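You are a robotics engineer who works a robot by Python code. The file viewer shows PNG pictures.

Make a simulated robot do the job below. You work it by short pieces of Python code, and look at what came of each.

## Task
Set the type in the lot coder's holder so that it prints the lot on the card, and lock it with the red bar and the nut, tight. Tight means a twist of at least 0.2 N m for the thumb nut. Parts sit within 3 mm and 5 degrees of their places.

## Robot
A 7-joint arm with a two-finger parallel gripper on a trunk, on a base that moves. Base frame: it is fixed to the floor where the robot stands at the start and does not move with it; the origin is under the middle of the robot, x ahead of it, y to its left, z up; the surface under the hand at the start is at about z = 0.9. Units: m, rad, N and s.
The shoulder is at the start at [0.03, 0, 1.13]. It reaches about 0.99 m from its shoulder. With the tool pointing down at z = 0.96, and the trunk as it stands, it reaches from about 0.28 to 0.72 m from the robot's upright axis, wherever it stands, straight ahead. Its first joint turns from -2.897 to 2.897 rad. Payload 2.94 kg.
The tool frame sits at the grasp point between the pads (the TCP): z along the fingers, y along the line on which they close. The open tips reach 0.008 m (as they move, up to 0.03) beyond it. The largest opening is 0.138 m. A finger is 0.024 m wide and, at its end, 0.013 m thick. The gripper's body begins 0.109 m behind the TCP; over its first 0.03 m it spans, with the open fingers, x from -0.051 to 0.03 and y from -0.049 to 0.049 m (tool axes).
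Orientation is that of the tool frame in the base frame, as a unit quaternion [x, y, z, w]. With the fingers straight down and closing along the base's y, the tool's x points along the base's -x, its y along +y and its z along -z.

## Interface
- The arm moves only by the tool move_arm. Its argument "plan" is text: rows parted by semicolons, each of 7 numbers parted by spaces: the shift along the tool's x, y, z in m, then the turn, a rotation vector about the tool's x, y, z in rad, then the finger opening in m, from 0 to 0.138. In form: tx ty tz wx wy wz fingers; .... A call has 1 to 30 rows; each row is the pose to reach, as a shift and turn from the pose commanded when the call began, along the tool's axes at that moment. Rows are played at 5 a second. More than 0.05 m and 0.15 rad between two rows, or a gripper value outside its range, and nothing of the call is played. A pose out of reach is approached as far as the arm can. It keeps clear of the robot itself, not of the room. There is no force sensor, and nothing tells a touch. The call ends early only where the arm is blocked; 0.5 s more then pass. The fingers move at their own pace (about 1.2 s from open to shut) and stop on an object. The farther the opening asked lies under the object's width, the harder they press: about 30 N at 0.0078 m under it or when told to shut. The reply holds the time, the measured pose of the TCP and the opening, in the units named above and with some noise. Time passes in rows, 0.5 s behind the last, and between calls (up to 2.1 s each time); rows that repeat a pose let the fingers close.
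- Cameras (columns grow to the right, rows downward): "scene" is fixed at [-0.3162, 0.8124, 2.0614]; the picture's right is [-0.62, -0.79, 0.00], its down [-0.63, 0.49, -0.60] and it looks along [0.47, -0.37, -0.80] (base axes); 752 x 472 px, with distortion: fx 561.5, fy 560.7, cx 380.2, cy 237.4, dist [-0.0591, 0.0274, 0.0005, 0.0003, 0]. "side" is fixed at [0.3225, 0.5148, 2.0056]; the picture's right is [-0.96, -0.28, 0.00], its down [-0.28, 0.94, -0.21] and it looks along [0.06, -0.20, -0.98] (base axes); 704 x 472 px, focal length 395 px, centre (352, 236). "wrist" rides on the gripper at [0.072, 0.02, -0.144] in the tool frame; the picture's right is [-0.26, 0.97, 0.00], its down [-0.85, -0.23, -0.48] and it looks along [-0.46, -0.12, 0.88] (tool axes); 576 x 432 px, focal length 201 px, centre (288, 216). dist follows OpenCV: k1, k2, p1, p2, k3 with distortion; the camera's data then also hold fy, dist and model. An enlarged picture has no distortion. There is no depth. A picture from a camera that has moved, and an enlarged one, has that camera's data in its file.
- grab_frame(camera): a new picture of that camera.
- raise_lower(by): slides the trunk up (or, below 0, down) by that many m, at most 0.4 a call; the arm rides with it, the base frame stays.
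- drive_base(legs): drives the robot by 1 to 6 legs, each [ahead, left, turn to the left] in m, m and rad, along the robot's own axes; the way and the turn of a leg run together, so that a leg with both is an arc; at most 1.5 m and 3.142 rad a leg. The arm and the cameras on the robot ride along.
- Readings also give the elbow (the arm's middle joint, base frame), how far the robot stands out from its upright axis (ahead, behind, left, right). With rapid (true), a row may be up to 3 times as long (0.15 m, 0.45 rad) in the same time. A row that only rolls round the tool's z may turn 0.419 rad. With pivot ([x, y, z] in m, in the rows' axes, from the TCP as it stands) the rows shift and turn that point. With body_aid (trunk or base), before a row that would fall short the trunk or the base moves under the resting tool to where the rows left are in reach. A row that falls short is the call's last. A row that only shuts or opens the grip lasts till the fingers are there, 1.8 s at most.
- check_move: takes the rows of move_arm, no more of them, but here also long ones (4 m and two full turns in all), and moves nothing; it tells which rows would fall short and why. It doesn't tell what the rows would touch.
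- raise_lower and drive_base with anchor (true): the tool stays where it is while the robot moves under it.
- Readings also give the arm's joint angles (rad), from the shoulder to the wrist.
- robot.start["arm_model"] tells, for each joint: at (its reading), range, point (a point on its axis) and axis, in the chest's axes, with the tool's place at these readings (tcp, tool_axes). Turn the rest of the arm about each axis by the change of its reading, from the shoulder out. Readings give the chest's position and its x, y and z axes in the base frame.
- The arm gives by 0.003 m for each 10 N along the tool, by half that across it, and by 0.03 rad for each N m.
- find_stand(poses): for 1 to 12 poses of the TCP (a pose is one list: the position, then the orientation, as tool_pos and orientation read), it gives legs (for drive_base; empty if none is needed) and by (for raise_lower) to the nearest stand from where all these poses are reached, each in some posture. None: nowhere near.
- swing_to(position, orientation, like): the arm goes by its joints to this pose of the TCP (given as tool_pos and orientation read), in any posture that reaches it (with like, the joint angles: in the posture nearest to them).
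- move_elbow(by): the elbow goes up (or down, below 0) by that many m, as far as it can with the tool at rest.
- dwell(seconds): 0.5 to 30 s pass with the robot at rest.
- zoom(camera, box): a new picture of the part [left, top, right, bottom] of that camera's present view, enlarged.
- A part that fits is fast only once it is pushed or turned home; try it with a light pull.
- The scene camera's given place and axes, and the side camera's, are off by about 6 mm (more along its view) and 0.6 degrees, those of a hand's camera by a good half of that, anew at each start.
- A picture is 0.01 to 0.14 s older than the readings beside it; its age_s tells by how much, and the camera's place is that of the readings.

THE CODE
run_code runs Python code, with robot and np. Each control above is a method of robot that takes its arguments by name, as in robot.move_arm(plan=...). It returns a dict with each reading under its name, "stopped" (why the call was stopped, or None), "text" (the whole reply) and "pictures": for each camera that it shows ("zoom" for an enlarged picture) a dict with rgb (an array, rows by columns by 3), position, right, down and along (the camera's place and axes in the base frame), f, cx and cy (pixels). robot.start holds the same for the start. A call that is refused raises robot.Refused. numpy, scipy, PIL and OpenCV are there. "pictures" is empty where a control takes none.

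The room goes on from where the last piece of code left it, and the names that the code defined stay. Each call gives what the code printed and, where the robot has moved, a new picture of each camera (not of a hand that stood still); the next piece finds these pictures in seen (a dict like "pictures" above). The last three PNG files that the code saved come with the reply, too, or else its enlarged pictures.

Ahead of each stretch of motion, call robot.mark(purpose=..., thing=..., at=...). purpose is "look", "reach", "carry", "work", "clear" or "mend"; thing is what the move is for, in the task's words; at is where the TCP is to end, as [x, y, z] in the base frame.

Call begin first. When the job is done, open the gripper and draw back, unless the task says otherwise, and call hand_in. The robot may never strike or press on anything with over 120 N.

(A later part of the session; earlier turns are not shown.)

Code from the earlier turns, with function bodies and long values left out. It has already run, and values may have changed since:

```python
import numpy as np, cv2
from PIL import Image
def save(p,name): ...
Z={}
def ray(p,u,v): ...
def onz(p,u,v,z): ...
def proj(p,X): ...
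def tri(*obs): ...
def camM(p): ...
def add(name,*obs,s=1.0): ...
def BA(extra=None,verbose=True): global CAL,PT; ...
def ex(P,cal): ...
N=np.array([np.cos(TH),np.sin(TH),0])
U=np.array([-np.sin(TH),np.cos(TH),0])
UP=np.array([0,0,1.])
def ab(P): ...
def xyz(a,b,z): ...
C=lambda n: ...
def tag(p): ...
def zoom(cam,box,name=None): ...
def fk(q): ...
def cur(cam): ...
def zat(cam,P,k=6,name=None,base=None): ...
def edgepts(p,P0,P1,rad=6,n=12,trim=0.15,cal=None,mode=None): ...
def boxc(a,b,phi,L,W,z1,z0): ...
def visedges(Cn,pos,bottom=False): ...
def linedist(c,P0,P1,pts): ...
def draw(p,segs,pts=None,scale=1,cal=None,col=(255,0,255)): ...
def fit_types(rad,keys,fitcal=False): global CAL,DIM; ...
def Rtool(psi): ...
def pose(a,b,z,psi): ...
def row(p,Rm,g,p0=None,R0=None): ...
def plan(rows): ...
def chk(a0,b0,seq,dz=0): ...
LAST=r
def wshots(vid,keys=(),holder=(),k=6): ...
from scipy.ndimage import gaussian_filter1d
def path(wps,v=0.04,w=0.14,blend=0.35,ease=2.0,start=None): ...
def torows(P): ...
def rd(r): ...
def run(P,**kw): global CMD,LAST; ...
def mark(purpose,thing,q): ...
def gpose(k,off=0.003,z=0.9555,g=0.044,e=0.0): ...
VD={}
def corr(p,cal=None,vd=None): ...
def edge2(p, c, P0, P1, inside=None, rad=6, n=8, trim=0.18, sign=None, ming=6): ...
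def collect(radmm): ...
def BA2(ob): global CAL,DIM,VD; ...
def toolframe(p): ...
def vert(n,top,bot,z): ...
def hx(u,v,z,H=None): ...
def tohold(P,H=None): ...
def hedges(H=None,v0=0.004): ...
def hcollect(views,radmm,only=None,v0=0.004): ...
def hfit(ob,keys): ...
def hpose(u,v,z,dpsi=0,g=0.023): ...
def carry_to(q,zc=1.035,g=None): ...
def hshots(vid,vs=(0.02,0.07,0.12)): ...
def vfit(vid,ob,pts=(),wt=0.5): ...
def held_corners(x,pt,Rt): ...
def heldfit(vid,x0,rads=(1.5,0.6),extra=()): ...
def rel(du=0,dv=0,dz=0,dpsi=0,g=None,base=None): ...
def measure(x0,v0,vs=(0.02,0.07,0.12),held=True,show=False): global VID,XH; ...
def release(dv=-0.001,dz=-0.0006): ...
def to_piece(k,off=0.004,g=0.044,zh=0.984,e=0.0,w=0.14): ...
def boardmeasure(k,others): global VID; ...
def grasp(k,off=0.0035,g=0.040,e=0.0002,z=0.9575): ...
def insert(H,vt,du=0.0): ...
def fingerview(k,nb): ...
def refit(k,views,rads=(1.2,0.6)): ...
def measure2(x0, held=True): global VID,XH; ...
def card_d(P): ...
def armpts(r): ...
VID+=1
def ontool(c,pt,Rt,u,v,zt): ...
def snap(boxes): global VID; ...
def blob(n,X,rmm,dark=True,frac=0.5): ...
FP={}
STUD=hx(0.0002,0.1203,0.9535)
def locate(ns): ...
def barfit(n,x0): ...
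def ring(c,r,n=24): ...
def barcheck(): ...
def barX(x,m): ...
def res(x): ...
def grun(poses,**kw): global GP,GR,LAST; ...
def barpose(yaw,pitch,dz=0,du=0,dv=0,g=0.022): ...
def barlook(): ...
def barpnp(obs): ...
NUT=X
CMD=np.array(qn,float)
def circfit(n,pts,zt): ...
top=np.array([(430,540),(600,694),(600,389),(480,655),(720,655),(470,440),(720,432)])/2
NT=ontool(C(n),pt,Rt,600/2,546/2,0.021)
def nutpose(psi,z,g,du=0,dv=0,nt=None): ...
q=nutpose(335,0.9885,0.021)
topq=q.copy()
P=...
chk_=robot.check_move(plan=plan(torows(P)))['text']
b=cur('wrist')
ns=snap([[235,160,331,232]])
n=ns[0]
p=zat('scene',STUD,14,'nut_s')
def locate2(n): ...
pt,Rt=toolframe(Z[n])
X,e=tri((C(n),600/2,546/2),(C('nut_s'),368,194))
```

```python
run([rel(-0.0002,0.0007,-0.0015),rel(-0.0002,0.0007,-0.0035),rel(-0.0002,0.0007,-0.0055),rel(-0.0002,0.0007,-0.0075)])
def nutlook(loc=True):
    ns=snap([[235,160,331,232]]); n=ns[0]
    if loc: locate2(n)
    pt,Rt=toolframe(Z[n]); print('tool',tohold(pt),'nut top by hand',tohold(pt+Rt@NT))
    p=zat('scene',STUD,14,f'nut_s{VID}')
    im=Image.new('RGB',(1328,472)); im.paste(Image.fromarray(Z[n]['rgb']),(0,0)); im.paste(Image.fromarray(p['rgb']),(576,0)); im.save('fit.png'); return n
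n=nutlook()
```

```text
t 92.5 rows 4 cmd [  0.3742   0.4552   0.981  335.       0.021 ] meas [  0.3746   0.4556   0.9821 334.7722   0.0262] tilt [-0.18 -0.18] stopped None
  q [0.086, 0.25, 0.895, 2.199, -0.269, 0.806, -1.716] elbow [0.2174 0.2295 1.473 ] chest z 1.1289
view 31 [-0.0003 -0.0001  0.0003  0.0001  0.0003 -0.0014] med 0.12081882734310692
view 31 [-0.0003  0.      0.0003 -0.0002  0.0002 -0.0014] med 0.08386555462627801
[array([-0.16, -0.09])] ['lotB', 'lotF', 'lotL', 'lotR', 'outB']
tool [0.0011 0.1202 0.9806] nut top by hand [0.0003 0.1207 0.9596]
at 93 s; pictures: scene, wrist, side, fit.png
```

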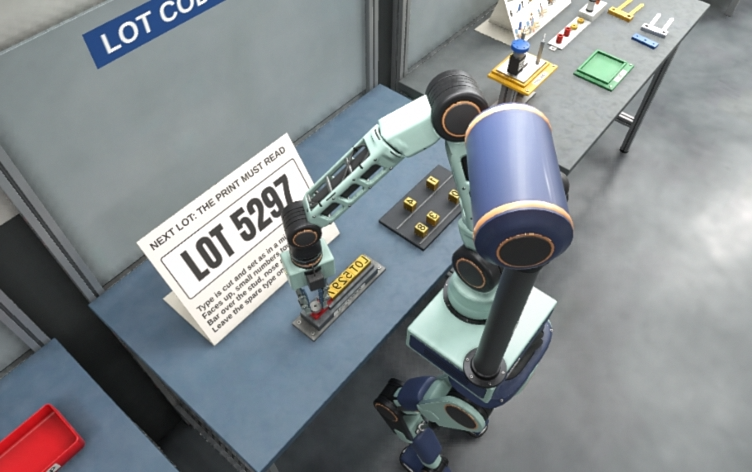

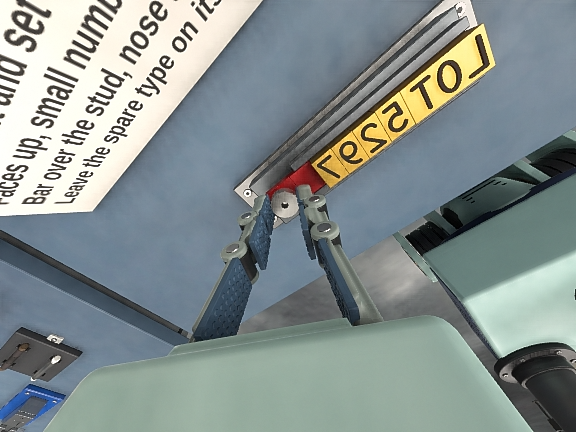

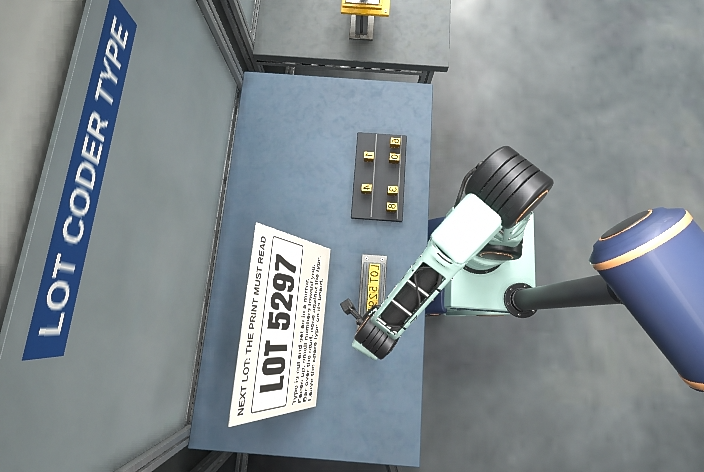

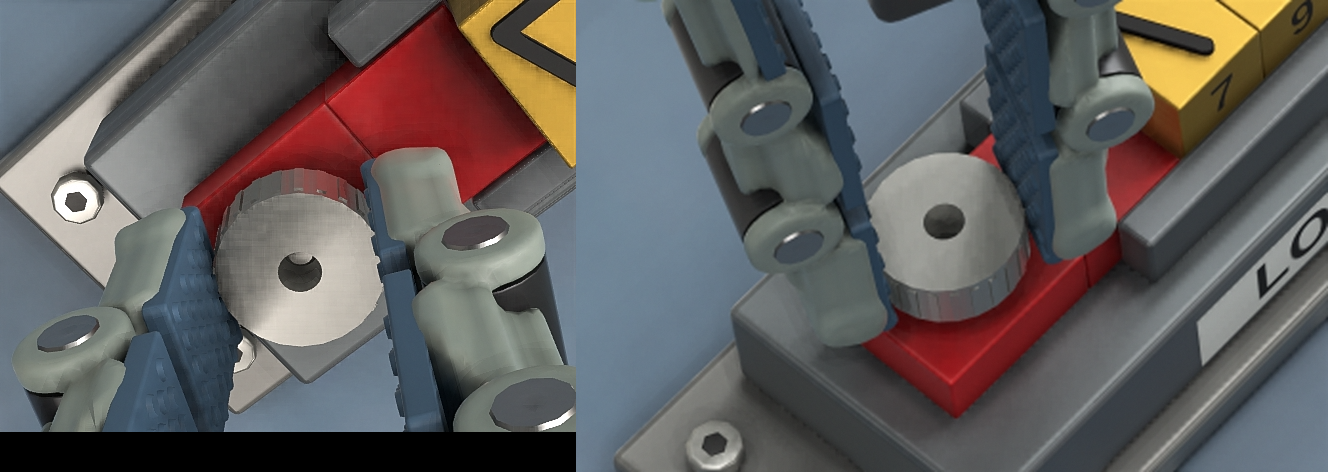

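```python
mark('work','thumb nut',nutpose(335,0.9745,0.021))
run([rel(-0.0001,-0.0002,-0.0015),rel(-0.0001,-0.0002,-0.003),rel(-0.0001,-0.0002,-0.0038)])
n=nutlook()
```

```text
t 93.4 rows 3 cmd [  0.3741   0.455    0.9772 335.       0.021 ] meas [  0.374    0.4553   0.9803 334.8867   0.0262] tilt [-0.   -0.36] stopped None
  q [0.079, 0.253, 0.892, 2.199, -0.278, 0.805, -1.707] elbow [0.2201 0.2312 1.4708] chest z 1.1288
view 32 [-0.0004 -0.0004 -0.0011  0.0001  0.0006  0.0013] med 0.18306647211156246
view 32 [-0.0005 -0.0003 -0.0012 -0.0003  0.0006  0.0014] med 0.1967467739379585
[array([ 0.48, -0.01])] ['lotB', 'lotF', 'lotL', 'lotR', 'outB']
tool [0.0012 0.1202 0.98  ] nut top by hand [0.0003 0.1206 0.959 ]
at 93 s; pictures: scene, wrist, side, fit.png
```

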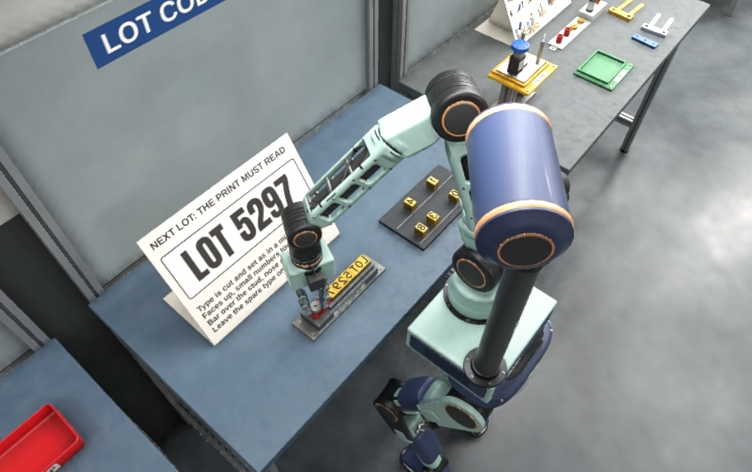

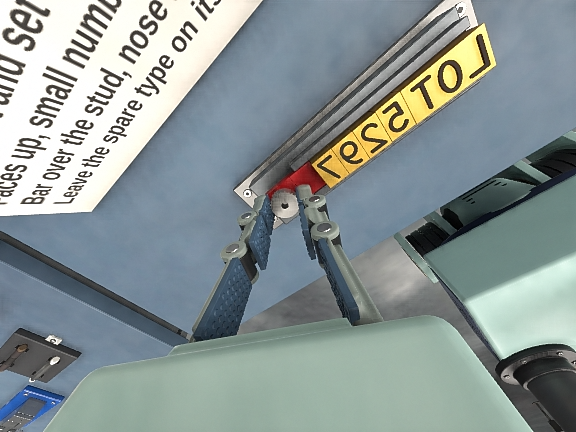

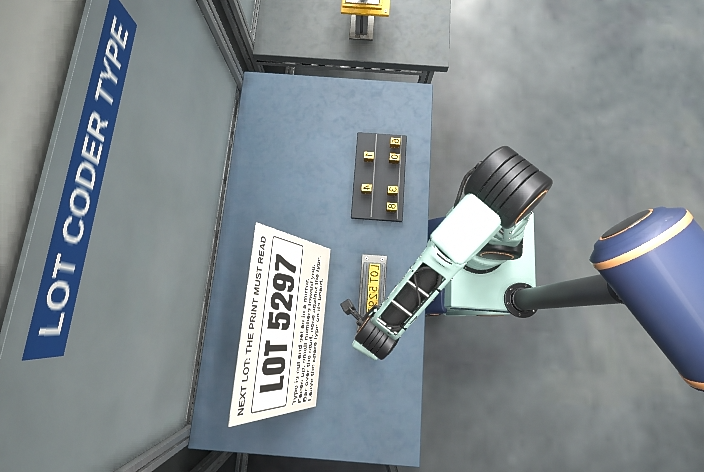

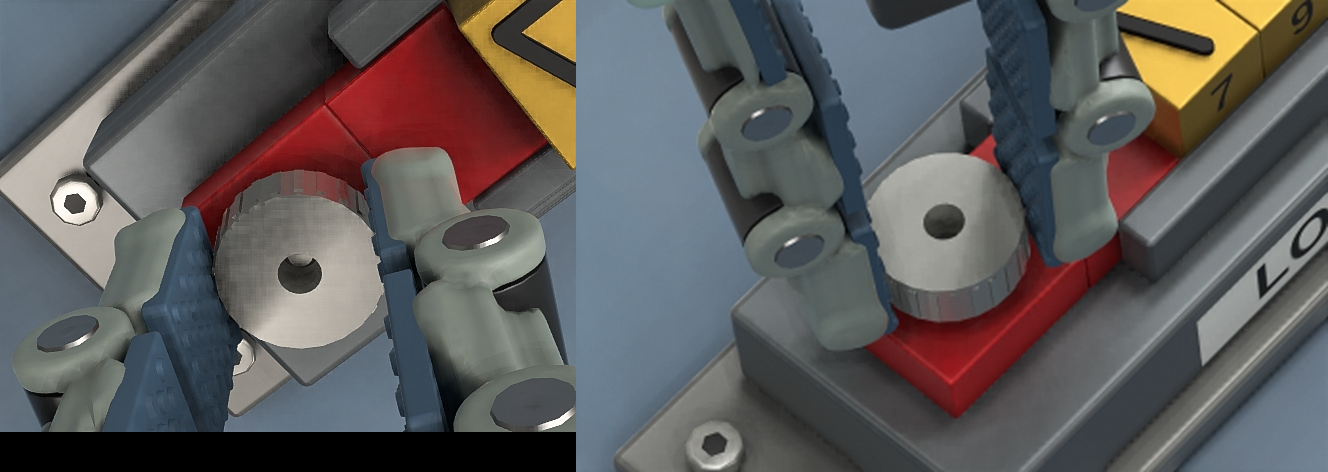

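```python
def roll(dpsi,step=0.33,g=None,dz=0.0,piv=None):
    # clockwise from above is dpsi<0; turn about the nut's axis
    global CMD,LAST
    g=CMD[4] if g is None else g; tot=-np.radians(dpsi); n=int(np.ceil(abs(tot)/step))+1
    sp=np.ones(n); sp[0]=0.5; sp[-1]=0.5; f=np.cumsum(sp)/sp.sum()
    rows=[[0,0,-dz*x,0,0,tot*x,g] for x in f]; kw={} if piv is None else dict(pivot=[float(piv[0]),float(piv[1]),0.0])
    c=robot.check_move(plan=plan(rows),**kw)['text']
    if not c.startswith('every row'): print(c); return None
    r=robot.move_arm(plan=plan(rows),**kw); LAST=r
    pv=np.zeros(3) if piv is None else np.array([piv[0],piv[1],0])
    P_=xyz(*CMD[:3])+Rtool(np.radians(CMD[3]))@pv-Rtool(np.radians(CMD[3]+dpsi))@pv+UP*dz
    CMD=np.array([*ab(P_),CMD[3]+dpsi,g]); m,tilt=rd(r)
    print('t',r['t'],'rows',n,'cmd',CMD,'meas',m,'tilt',tilt.round(2),'stopped',r['stopped'],r['joint angles']); return r
try: r=roll(-265,piv=NT)
except robot.Refused as e: print('refused',e); r=None
if r: 
    ns=snap([[235,160,331,232],[200,100,360,220],[255,235,363,316]]); locate(ns); n=ns[0]
    pt,Rt=toolframe(Z[n]); print('tool',tohold(pt))
    p=zat('scene',STUD,14,f'nut_s{VID}')
    im=Image.new('RGB',(1328,472)); im.paste(Image.fromarray(Z[n]['rgb']),(0,0)); im.paste(Image.fromarray(p['rgb']),(576,0)); im.save('fit.png')
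```

```text
t 97.0 rows 16 cmd [ 0.3737  0.4564  0.9772 70.      0.021 ] meas [ 0.3734  0.4561  0.9796 70.1537  0.0262] tilt [ 0.01 -0.26] stopped None [-0.574, 0.175, 0.169, 2.199, -0.047, 0.777, 2.695]
view 33 [-0.0002 -0.0003  0.0001 -0.0005  0.0005  0.0002] med 0.08643142220749193
view 33 [-0.0002 -0.0003  0.0001 -0.0005  0.0005  0.0002] med 0.08643142237415684
screws used 2 [array([-0.1 , -0.13]), array([0.07, 0.29])] []
tool [0.0008 0.1215 0.9794]
at 97 s; pictures: scene, wrist, side, fit.png
```

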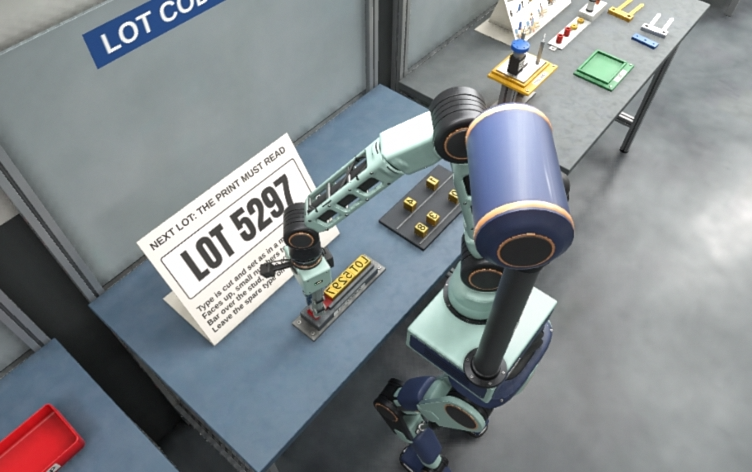

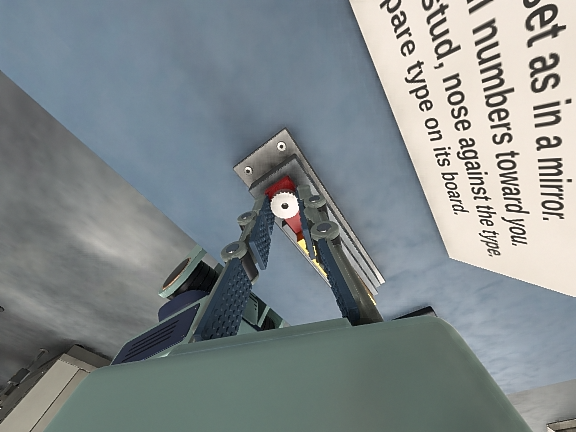

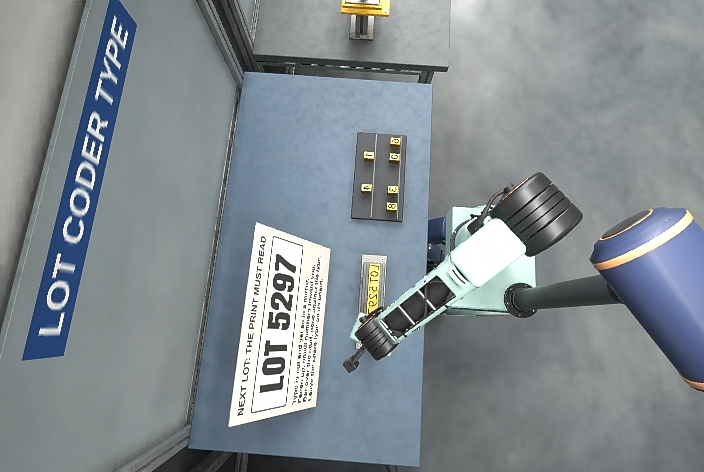

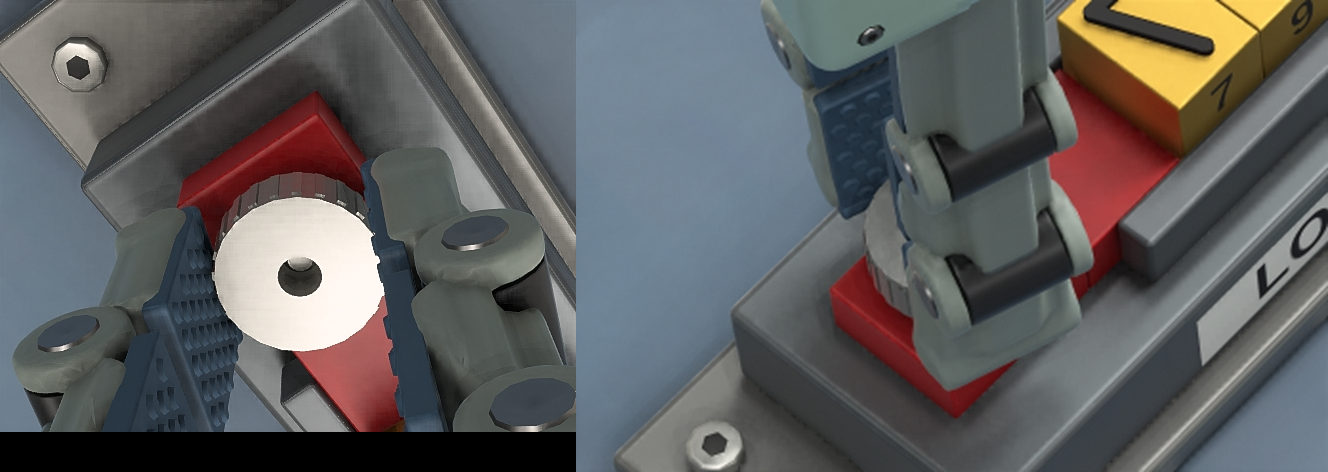

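```python
AX=ab(hx(0.0,0.1205,0.0))[:2]
def rewind(psi,z,g=0.021,gopen=0.035):
    P=[np.array([*CMD[:4],gopen])]; tot=psi-CMD[3]; n=int(np.ceil(np.radians(abs(tot))/0.40))+2
    sp=np.ones(n); sp[0]=0.35; sp[-2]=0.75; sp[-1]=0.3; f=np.cumsum(sp)/sp.sum()
    for x in f: P.append(np.array([*(CMD[:2]+(AX-CMD[:2])*x),CMD[2]+(z-CMD[2])*x,CMD[3]+tot*x,gopen]))
    P.append(np.array([*P[-1][:4],g]))
    c=robot.check_move(plan=plan(torows(P)))['text']; assert c.startswith('every row'),c
    return run(P)
def nutheight(tagn=''):
    p=zat('scene',STUD,14,f'nut_s{VID}_{tagn}'); return p
def endlook():
    ns=snap([[235,160,331,232],[200,100,360,220],[255,235,363,316]]); locate(ns); n=ns[0]
    pt,Rt=toolframe(Z[n]); print('tool',tohold(pt))
    p=zat('scene',STUD,14,f'nut_s{VID}')
    im=Image.new('RGB',(1328,472)); im.paste(Image.fromarray(Z[n]['rgb']),(0,0)); im.paste(Image.fromarray(p['rgb']),(576,0)); im.save('fit.png'); return n
mark('work','thumb nut',[*AX,0.9755])
rewind(395,0.9762)
p=zat('scene',STUD,14,'nA'); p['rgb']; Image.fromarray(p['rgb']).save('fit2.png')
roll(-333,step=0.36,dz=-0.0009)
n=endlook()
```

```text
t 101.9 rows 19 cmd [  0.3733   0.4553   0.9762 395.       0.021 ] meas [ 0.3744  0.4543  0.9759 34.8869  0.0255] tilt [ 0.25 -0.07] stopped None
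  q [0.281, 0.361, 1.148, 2.211, -0.459, 0.829, -2.583] elbow [0.2465 0.2057 1.4583] chest z 1.1295
t 105.9 rows 18 cmd [ 0.3733  0.4553  0.9753 62.      0.021 ] meas [ 0.3735  0.4555  0.976  61.8493  0.0255] tilt [ 0.05 -0.1 ] stopped None [-0.604, 0.178, 0.134, 2.208, -0.038, 0.757, 2.833]
view 34 [-0.0004  0.0002  0.0001  0.0005  0.0008  0.0004] med 0.18814390525352565
view 34 [-0.0004  0.0002  0.0001  0.0004  0.0008  0.0001] med 0.21122593358355365
screws used 2 [array([-0.26, -0.32]), array([0.08, 0.36])] []
tool [0.0006 0.121  0.9755]
at 106 s; pictures: scene, wrist, side, fit2.png, fit.png
```

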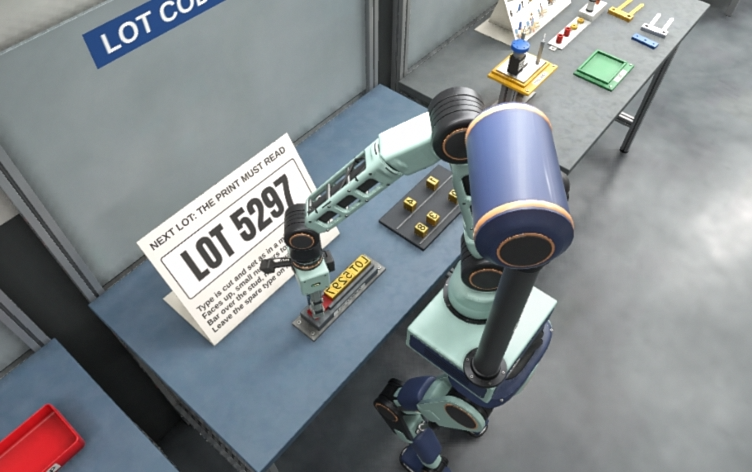

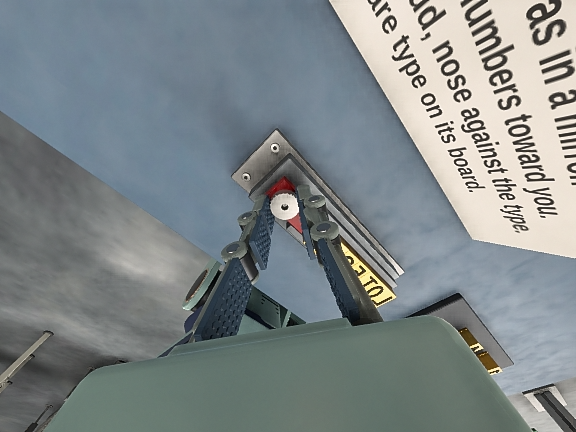

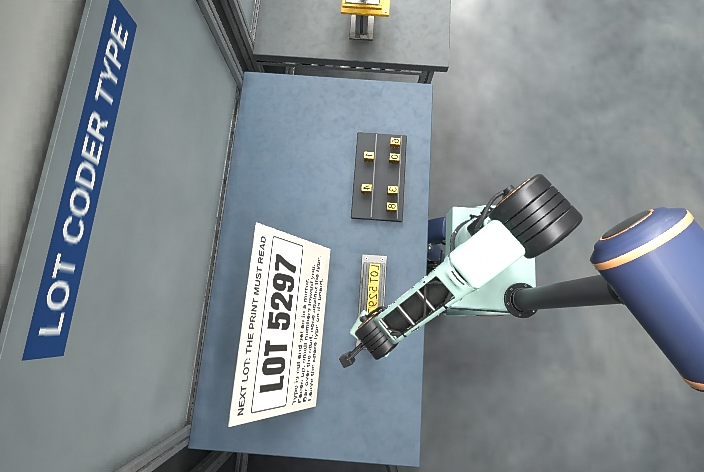

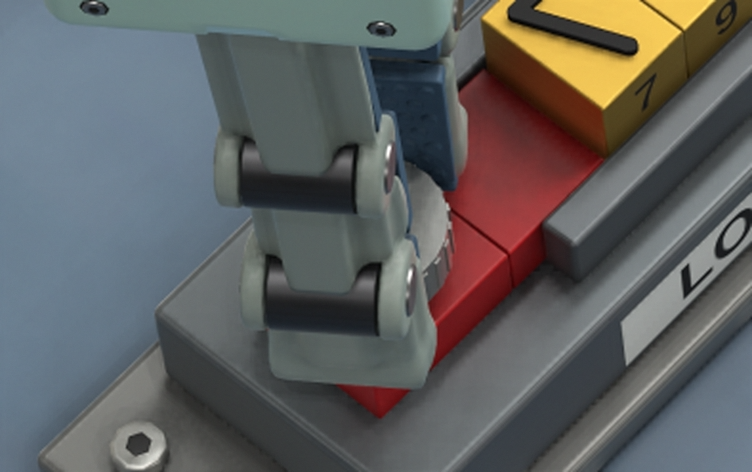

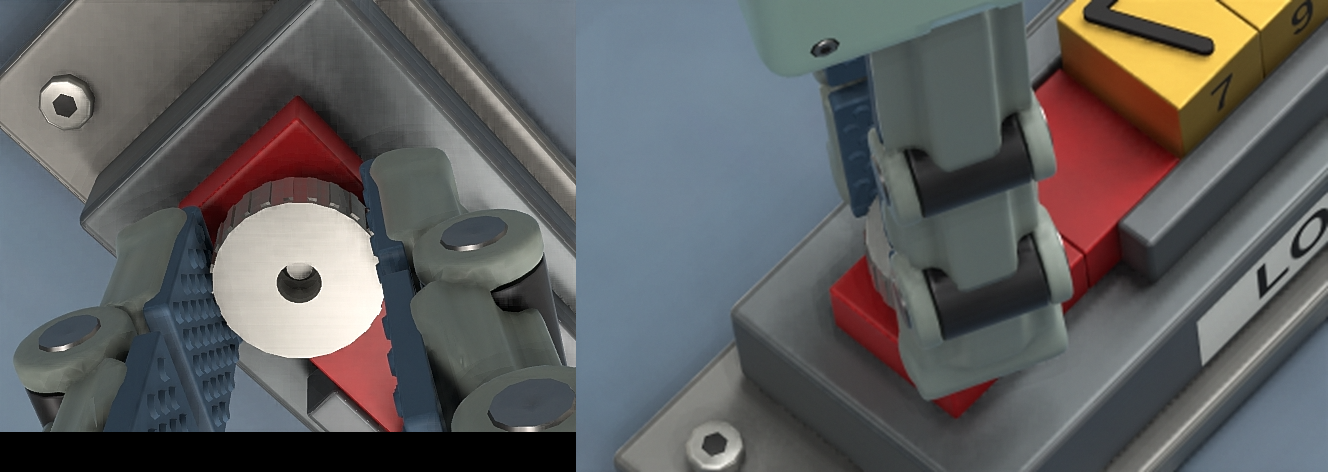

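```python
def crops(vids):
    tiles=[np.array(Image.fromarray(Z[f'z0_{v}']['rgb']).crop((265,240,335,310)).resize((420,420),Image.BICUBIC)) for v in vids]
    save(np.hstack(tiles),'fit3.png')
def profile(v):
    g=Z[f'z0_{v}']['rgb'].astype(float).mean(2)[:,297:303].mean(1); return g
def depth(v):
    n=f'z0_{v}'; g=profile(v); d=np.gradient(gaussian_filter1d(g,0.7))
    def pk(lo,hi,sg):
        i=lo+np.argmax(sg*d[lo:hi]); w=np.clip(sg*d[i-2:i+3],0,None); return (w@np.arange(i-2,i+3))/w.sum()+.5
    yb=pk(285,315,1); ys=pk(258,int(yb)-2,-1)
    pt,Rt=toolframe(Z[n]); c=C(n)
    # stud disc's far edge at z=0.9527, hole's far edge 1.3 mm farther out
    A=onz(c,300,ys,0.9527); o,dd=ray(c,300,yb); h=dd[:2]/np.linalg.norm(dd[:2])
    t=((A[:2]-o[:2])@h+0.0013)/np.linalg.norm(dd[:2]); return round(yb,1),round(ys,1),round(o[2]+t*dd[2],4)
for v in (31,32,33,34): print(v,depth(v))
crops([32,33,34])
```

```text
31 (np.float64(291.9), np.float64(264.1), np.float64(0.9599))
32 (np.float64(293.7), np.float64(263.4), np.float64(0.9608))
33 (np.float64(296.5), np.float64(263.6), np.float64(0.9615))
34 (np.float64(303.0), np.float64(279.1), np.float64(0.9582))
at 106 s; pictures: fit3.png
```

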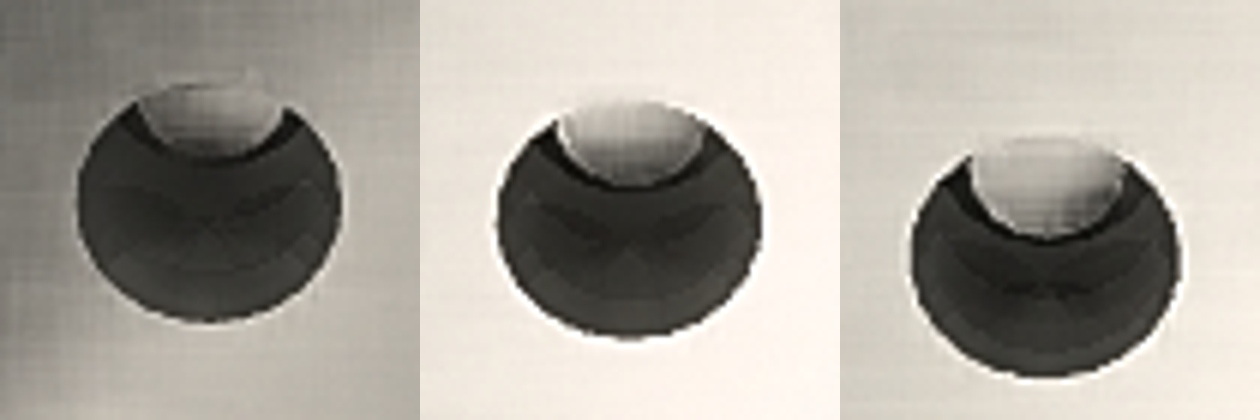

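```python
def depth(v):
    n=f'z0_{v}'; g=profile(v); d=np.gradient(gaussian_filter1d(g,0.7))
    def pk(lo,hi,sg):
        i=lo+np.argmax(sg*d[lo:hi]); w=np.clip(sg*d[i-2:i+3],0,None); return (w@np.arange(i-2,i+3))/w.sum()+.5
    yb=pk(283,315,1); ys=pk(264,int(yb)-2,-1)
    c=C(n); A=onz(c,300,ys,0.9527); o,dd=ray(c,300,yb); h=dd[:2]/np.linalg.norm(dd[:2])
    t=((A[:2]-o[:2])@h+0.0013)/np.linalg.norm(dd[:2]); return float(round(yb,1)),float(round(ys,1)),float(round(o[2]+t*dd[2],4))
for v in (32,33,34): print(v,depth(v))
ENDS=[34]
for i in range(4):
    r=rewind(397,0.9762)
    assert not r['stopped'] and 0.024<r['opening']<0.028
    r=roll(-337,step=0.38,dz=-0.0009)
    assert r and not r['stopped']
    n=endlook(); ENDS.append(VID); print('DEPTH',depth(VID))
crops(ENDS[-3:])
```

```text
32 (293.7, 264.9, 0.9603)
33 (296.5, 270.2, 0.9593)
34 (303.0, 279.1, 0.9582)
t 111.0 rows 19 cmd [  0.3733   0.4553   0.9762 397.       0.021 ] meas [ 0.374   0.4555  0.9756 37.2953  0.0252] tilt [ 0.07 -0.34] stopped None
  q [0.257, 0.351, 1.117, 2.204, -0.435, 0.831, -2.646] elbow [0.2464 0.2102 1.4636] chest z 1.1293
t 114.8 rows 17 cmd [ 0.3733  0.4553  0.9753 60.      0.021 ] meas [ 0.3735  0.4539  0.9766 60.0387  0.024 ] tilt [0.22 0.35] stopped None [-0.616, 0.171, 0.117, 2.217, -0.026, 0.75, 2.85]
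view 35 [-0.0001  0.0004  0.0002  0.0007  0.0004 -0.0001] med 0.24007360576323813
view 35 [-0.0001  0.0004  0.0002  0.0007  0.0004 -0.0001] med 0.2357369225963263
screws used 2 [array([ 0.14, -0.4 ]), array([-0.28,  0.35])] []
tool [0.0003 0.1204 0.9747]
DEPTH (297.4, 276.7, 0.9572)
t 120.0 rows 19 cmd [  0.3733   0.4553   0.9762 397.       0.021 ] meas [ 0.3729  0.4536  0.9773 37.1438  0.0258] tilt [0.11 0.02] stopped None
  q [0.258, 0.337, 1.112, 2.215, -0.419, 0.819, -2.658] elbow [0.2446 0.2087 1.4659] chest z 1.1292
t 124.4 rows 17 cmd [ 0.3733  0.4553  0.9753 60.      0.021 ] meas [ 0.3743  0.4545  0.9747 59.7185  0.0258] tilt [-0.06 -0.15] stopped None [-0.621, 0.175, 0.112, 2.21, -0.026, 0.761, 2.854]
view 36 [ 0.0002  0.0005 -0.0001  0.001  -0.0004 -0.0001] med 0.0413765593784016
view 36 [ 0.0002  0.0005 -0.0001  0.001  -0.0004 -0.0002] med 0.031657801358922676
screws used 2 [array([-0.01, -0.19]), array([-0.05, -0.03])] []
tool [0.0002 0.1197 0.9758]
DEPTH (288.4, 270.4, 0.9563)
t 130.1 rows 19 cmd [  0.3733   0.4553   0.9762 397.       0.021 ] meas [ 0.3738  0.4545  0.9772 37.1439  0.0246] tilt [-0.22 -0.05] stopped None
  q [0.229, 0.326, 1.075, 2.206, -0.394, 0.82, -2.684] elbow [0.2409 0.2185 1.4638] chest z 1.1294
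t 133.9 rows 17 cmd [ 0.3733  0.4553  0.9753 60.      0.021 ] meas [ 0.3731  0.4555  0.9755 60.1989  0.0253] tilt [-0.16 -0.2 ] stopped None [-0.632, 0.175, 0.103, 2.208, -0.03, 0.763, 2.85]
view 37 [ 0.0009 -0.0003 -0.0001 -0.0004 -0.0018  0.0003] med 0.07255465131265737
view 37 [ 0.0011 -0.0003 -0.0001 -0.0005 -0.002   0.0004] med 0.14078162381031234
screws used 2 [array([ 0.37, -0.21]), array([0.1 , 0.06])] []
tool [0.0002 0.1202 0.9763]
DEPTH (286.8, 270.4, 0.9558)
t 138.8 rows 19 cmd [  0.3733   0.4553   0.9762 397.       0.021 ] meas [ 0.3727  0.455   0.9755 36.8875  0.0256] tilt [ 0.05 -0.22] stopped None
  q [0.216, 0.321, 1.065, 2.208, -0.393, 0.815, -2.679] elbow [0.2374 0.2132 1.465 ] chest z 1.1295
t 142.8 rows 17 cmd [ 0.3733  0.4553  0.9753 60.      0.021 ] meas [ 0.3755  0.4557  0.9751 59.8784  0.025 ] tilt [-0.01 -0.26] stopped None [-0.648, 0.176, 0.089, 2.208, -0.026, 0.759, 2.855]
view 38 [-0.0007  0.0004  0.0002  0.0006  0.0014 -0.0002] med 0.1481846103366138
view 38 [-0.0007  0.0004  0.0003  0.0007  0.0015 -0.0003] med 0.20735489117517622
screws used 2 [array([-0.04, -0.22]), array([-0.33,  0.31])] []
tool [0.0009 0.1213 0.9753]
DEPTH (297.1, 280.7, 0.9557)
at 143 s; pictures: scene, wrist, side, fit.png, fit3.png
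```

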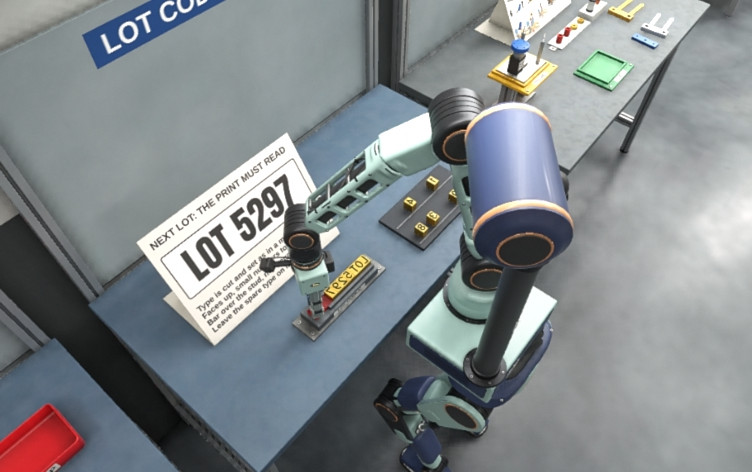

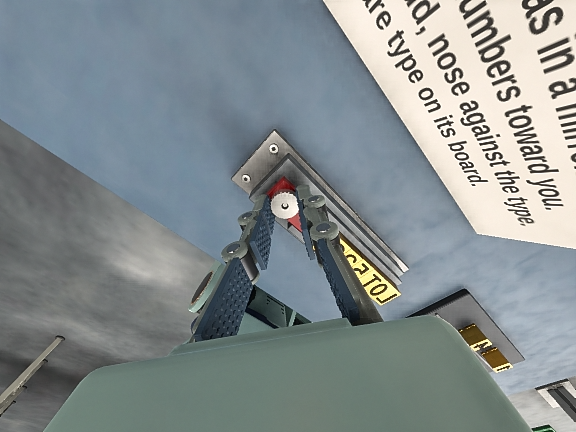

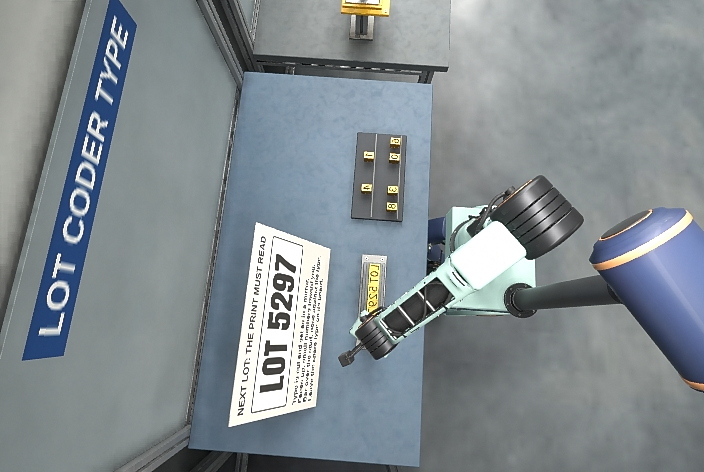

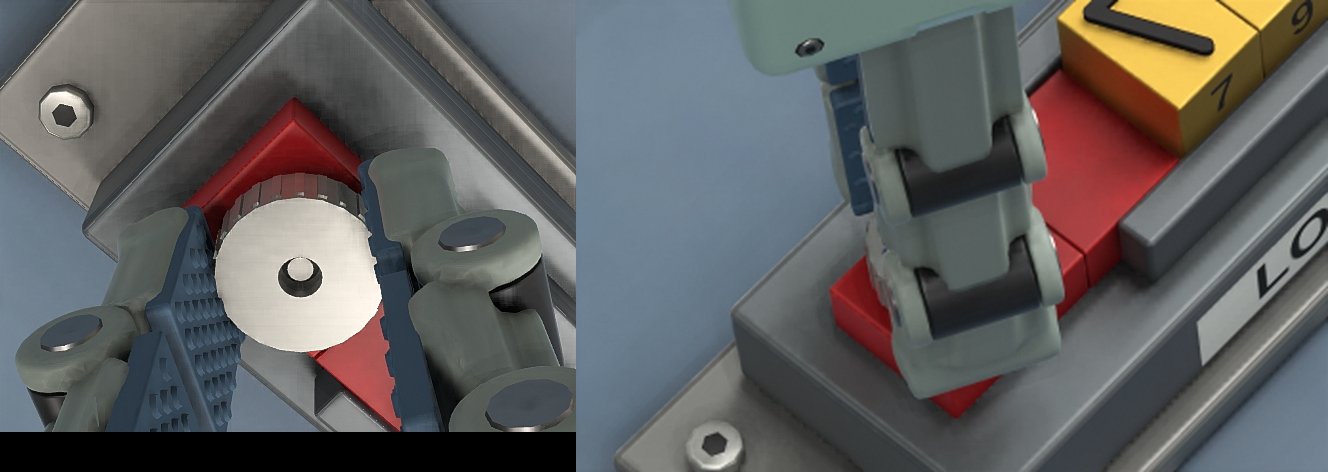

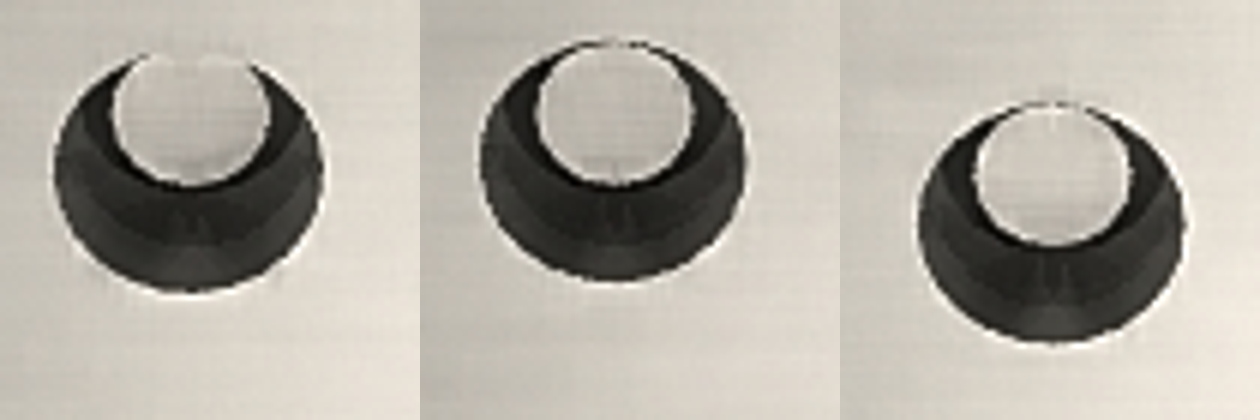

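```python
print('nut thick',vert('nut_s',(735/2,527/2),(744/2,589/2),0.9671),vert('z0_30',(300,194.5),(300,169.5),0.9671))
print('bar tail corner',vert('nut_s',(755/2,762/2),(762/2,834/2),0.943))
for nm,ob in {'tailF':[('bar_s',282,404),('bar_d',376,418)],'tailB':[('bar_s',193,341),('bar_d',302,413)],'seamF':[('bar_s',377,313),('bar_d',380,331)],'seamB':[('bar_s',291,246),('bar_d',308,326)],
 'seamB2':[('bar_s',291,246),('z0_30',640/2,186/2)],'tailB2':[('bar_s',193,341),('z0_38',296,122)]}.items():
    X,e=tri(*[(C(n_),u,v) for n_,u,v in ob]); print(nm,tohold(X),e)
tiles=[np.array(Image.fromarray(Z[f'z0_{v}']['rgb']).crop((200,150,400,370)).resize((600,660),Image.BICUBIC)) for v in (35,36,37,38)]
save(np.vstack([np.hstack(tiles[:2]),np.hstack(tiles[2:])]),'fit.png')
for v in (34,35,36,37,38):
    pt,Rt=toolframe(Z[f'z0_{v}']); print(v,np.degrees(np.arctan2(Rt[:,0]@U,Rt[:,0]@N)))
```

```text
nut thick (np.float64(0.010000000000000009), np.float64(0.6944073182288499)) (np.float64(0.010299999999999976), np.float64(0.5408536023854696))
bar tail corner (np.float64(0.011950000000000016), np.float64(2.5790970516344176))
tailF [-0.0137  0.1351  0.9434] [0.0001, 0.0001]
tailB [0.0139 0.1354 0.9414] [0.0, 0.0]
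seamF [-0.0133  0.1034  0.9417] [0.0, 0.0]
seamB [0.0137 0.1035 0.9423] [0.0001, 0.0001]
seamB2 [0.0136 0.1037 0.9426] [0.0002, 0.0002]
tailB2 [0.0139 0.135  0.9414] [0.0004, 0.0004]
34 61.671460953819675
35 59.97330061616828
36 59.70805646137084
37 60.236487815623654
38 59.90791846776804
at 143 s; pictures: fit.png
```

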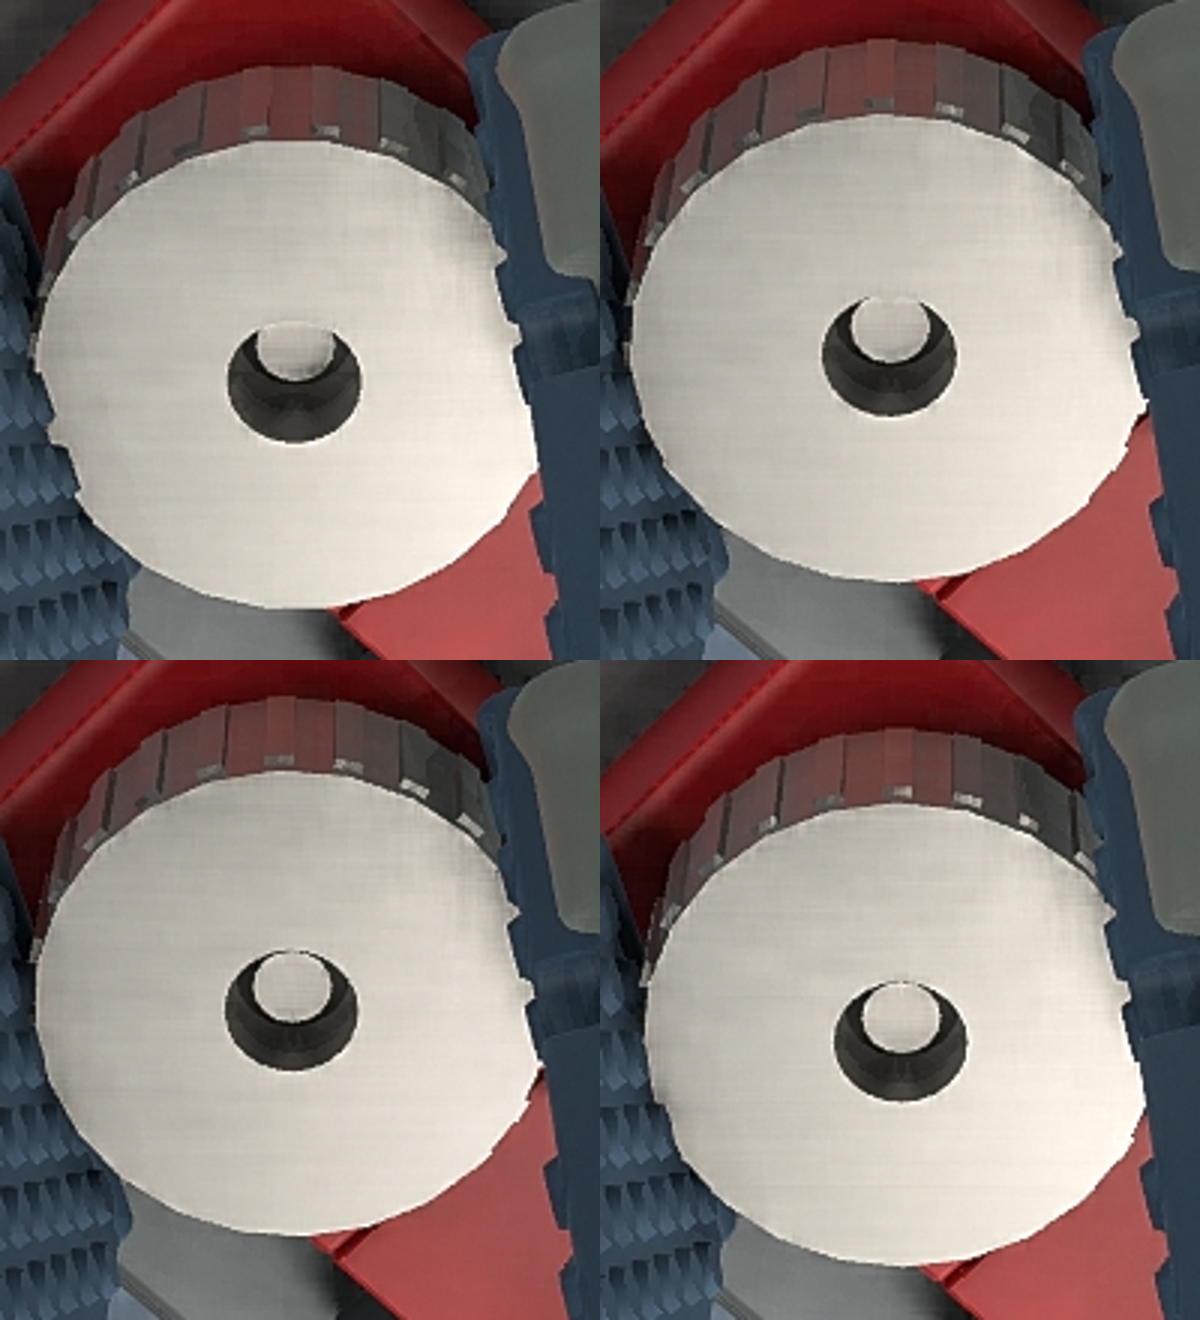

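```python
def unwind(psi,z,gopen=0.035):
    P=[np.array([*CMD[:4],gopen])]; tot=psi-CMD[3]; n=int(np.ceil(np.radians(abs(tot))/0.40))+2
    sp=np.ones(n); sp[0]=0.35; sp[-2]=0.75; sp[-1]=0.3; f=np.cumsum(sp)/sp.sum()
    for x in f: P.append(np.array([*(CMD[:2]+(AX-CMD[:2])*x),CMD[2]+(z-CMD[2])*x,CMD[3]+tot*x,gopen]))
    return run(P)
unwind(335,0.9762)
ns=snap([[235,160,331,232]]); n=ns[0]; locate2(n); pt,Rt=toolframe(Z[n]); print('tool',tohold(pt),depth(VID))
p=zat('scene',STUD,14,'nB')
Image.fromarray(Z[n]['rgb']).resize((1152,864),Image.BICUBIC).save('fit.png')
Image.fromarray(p['rgb']).resize((1504,944),Image.BICUBIC).save('fit2.png')
```

```text
t 146.5 rows 15 cmd [  0.3733   0.4553   0.9762 335.       0.035 ] meas [  0.3734   0.4548   0.9762 335.2277   0.0342] tilt [-0.14 -0.07] stopped None
  q [0.017, 0.246, 0.819, 2.208, -0.253, 0.784, -1.737] elbow [0.2146 0.2377 1.4707] chest z 1.129
view 39 [ 0.0001 -0.0004 -0.0001 -0.0006 -0.0006 -0.001 ] med 0.14235183158875012
view 39 [ 0.0001 -0.0003 -0.0001 -0.0009 -0.0006 -0.0009] med 0.11853507421489876
[array([-0.02, -0.2 ])] ['lotB', 'lotF', 'lotL', 'lotR', 'outB']
tool [0.0005 0.1204 0.9753] (291.6, 275.3, 0.9557)
at 147 s; pictures: scene, wrist, side, fit.png, fit2.png
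```

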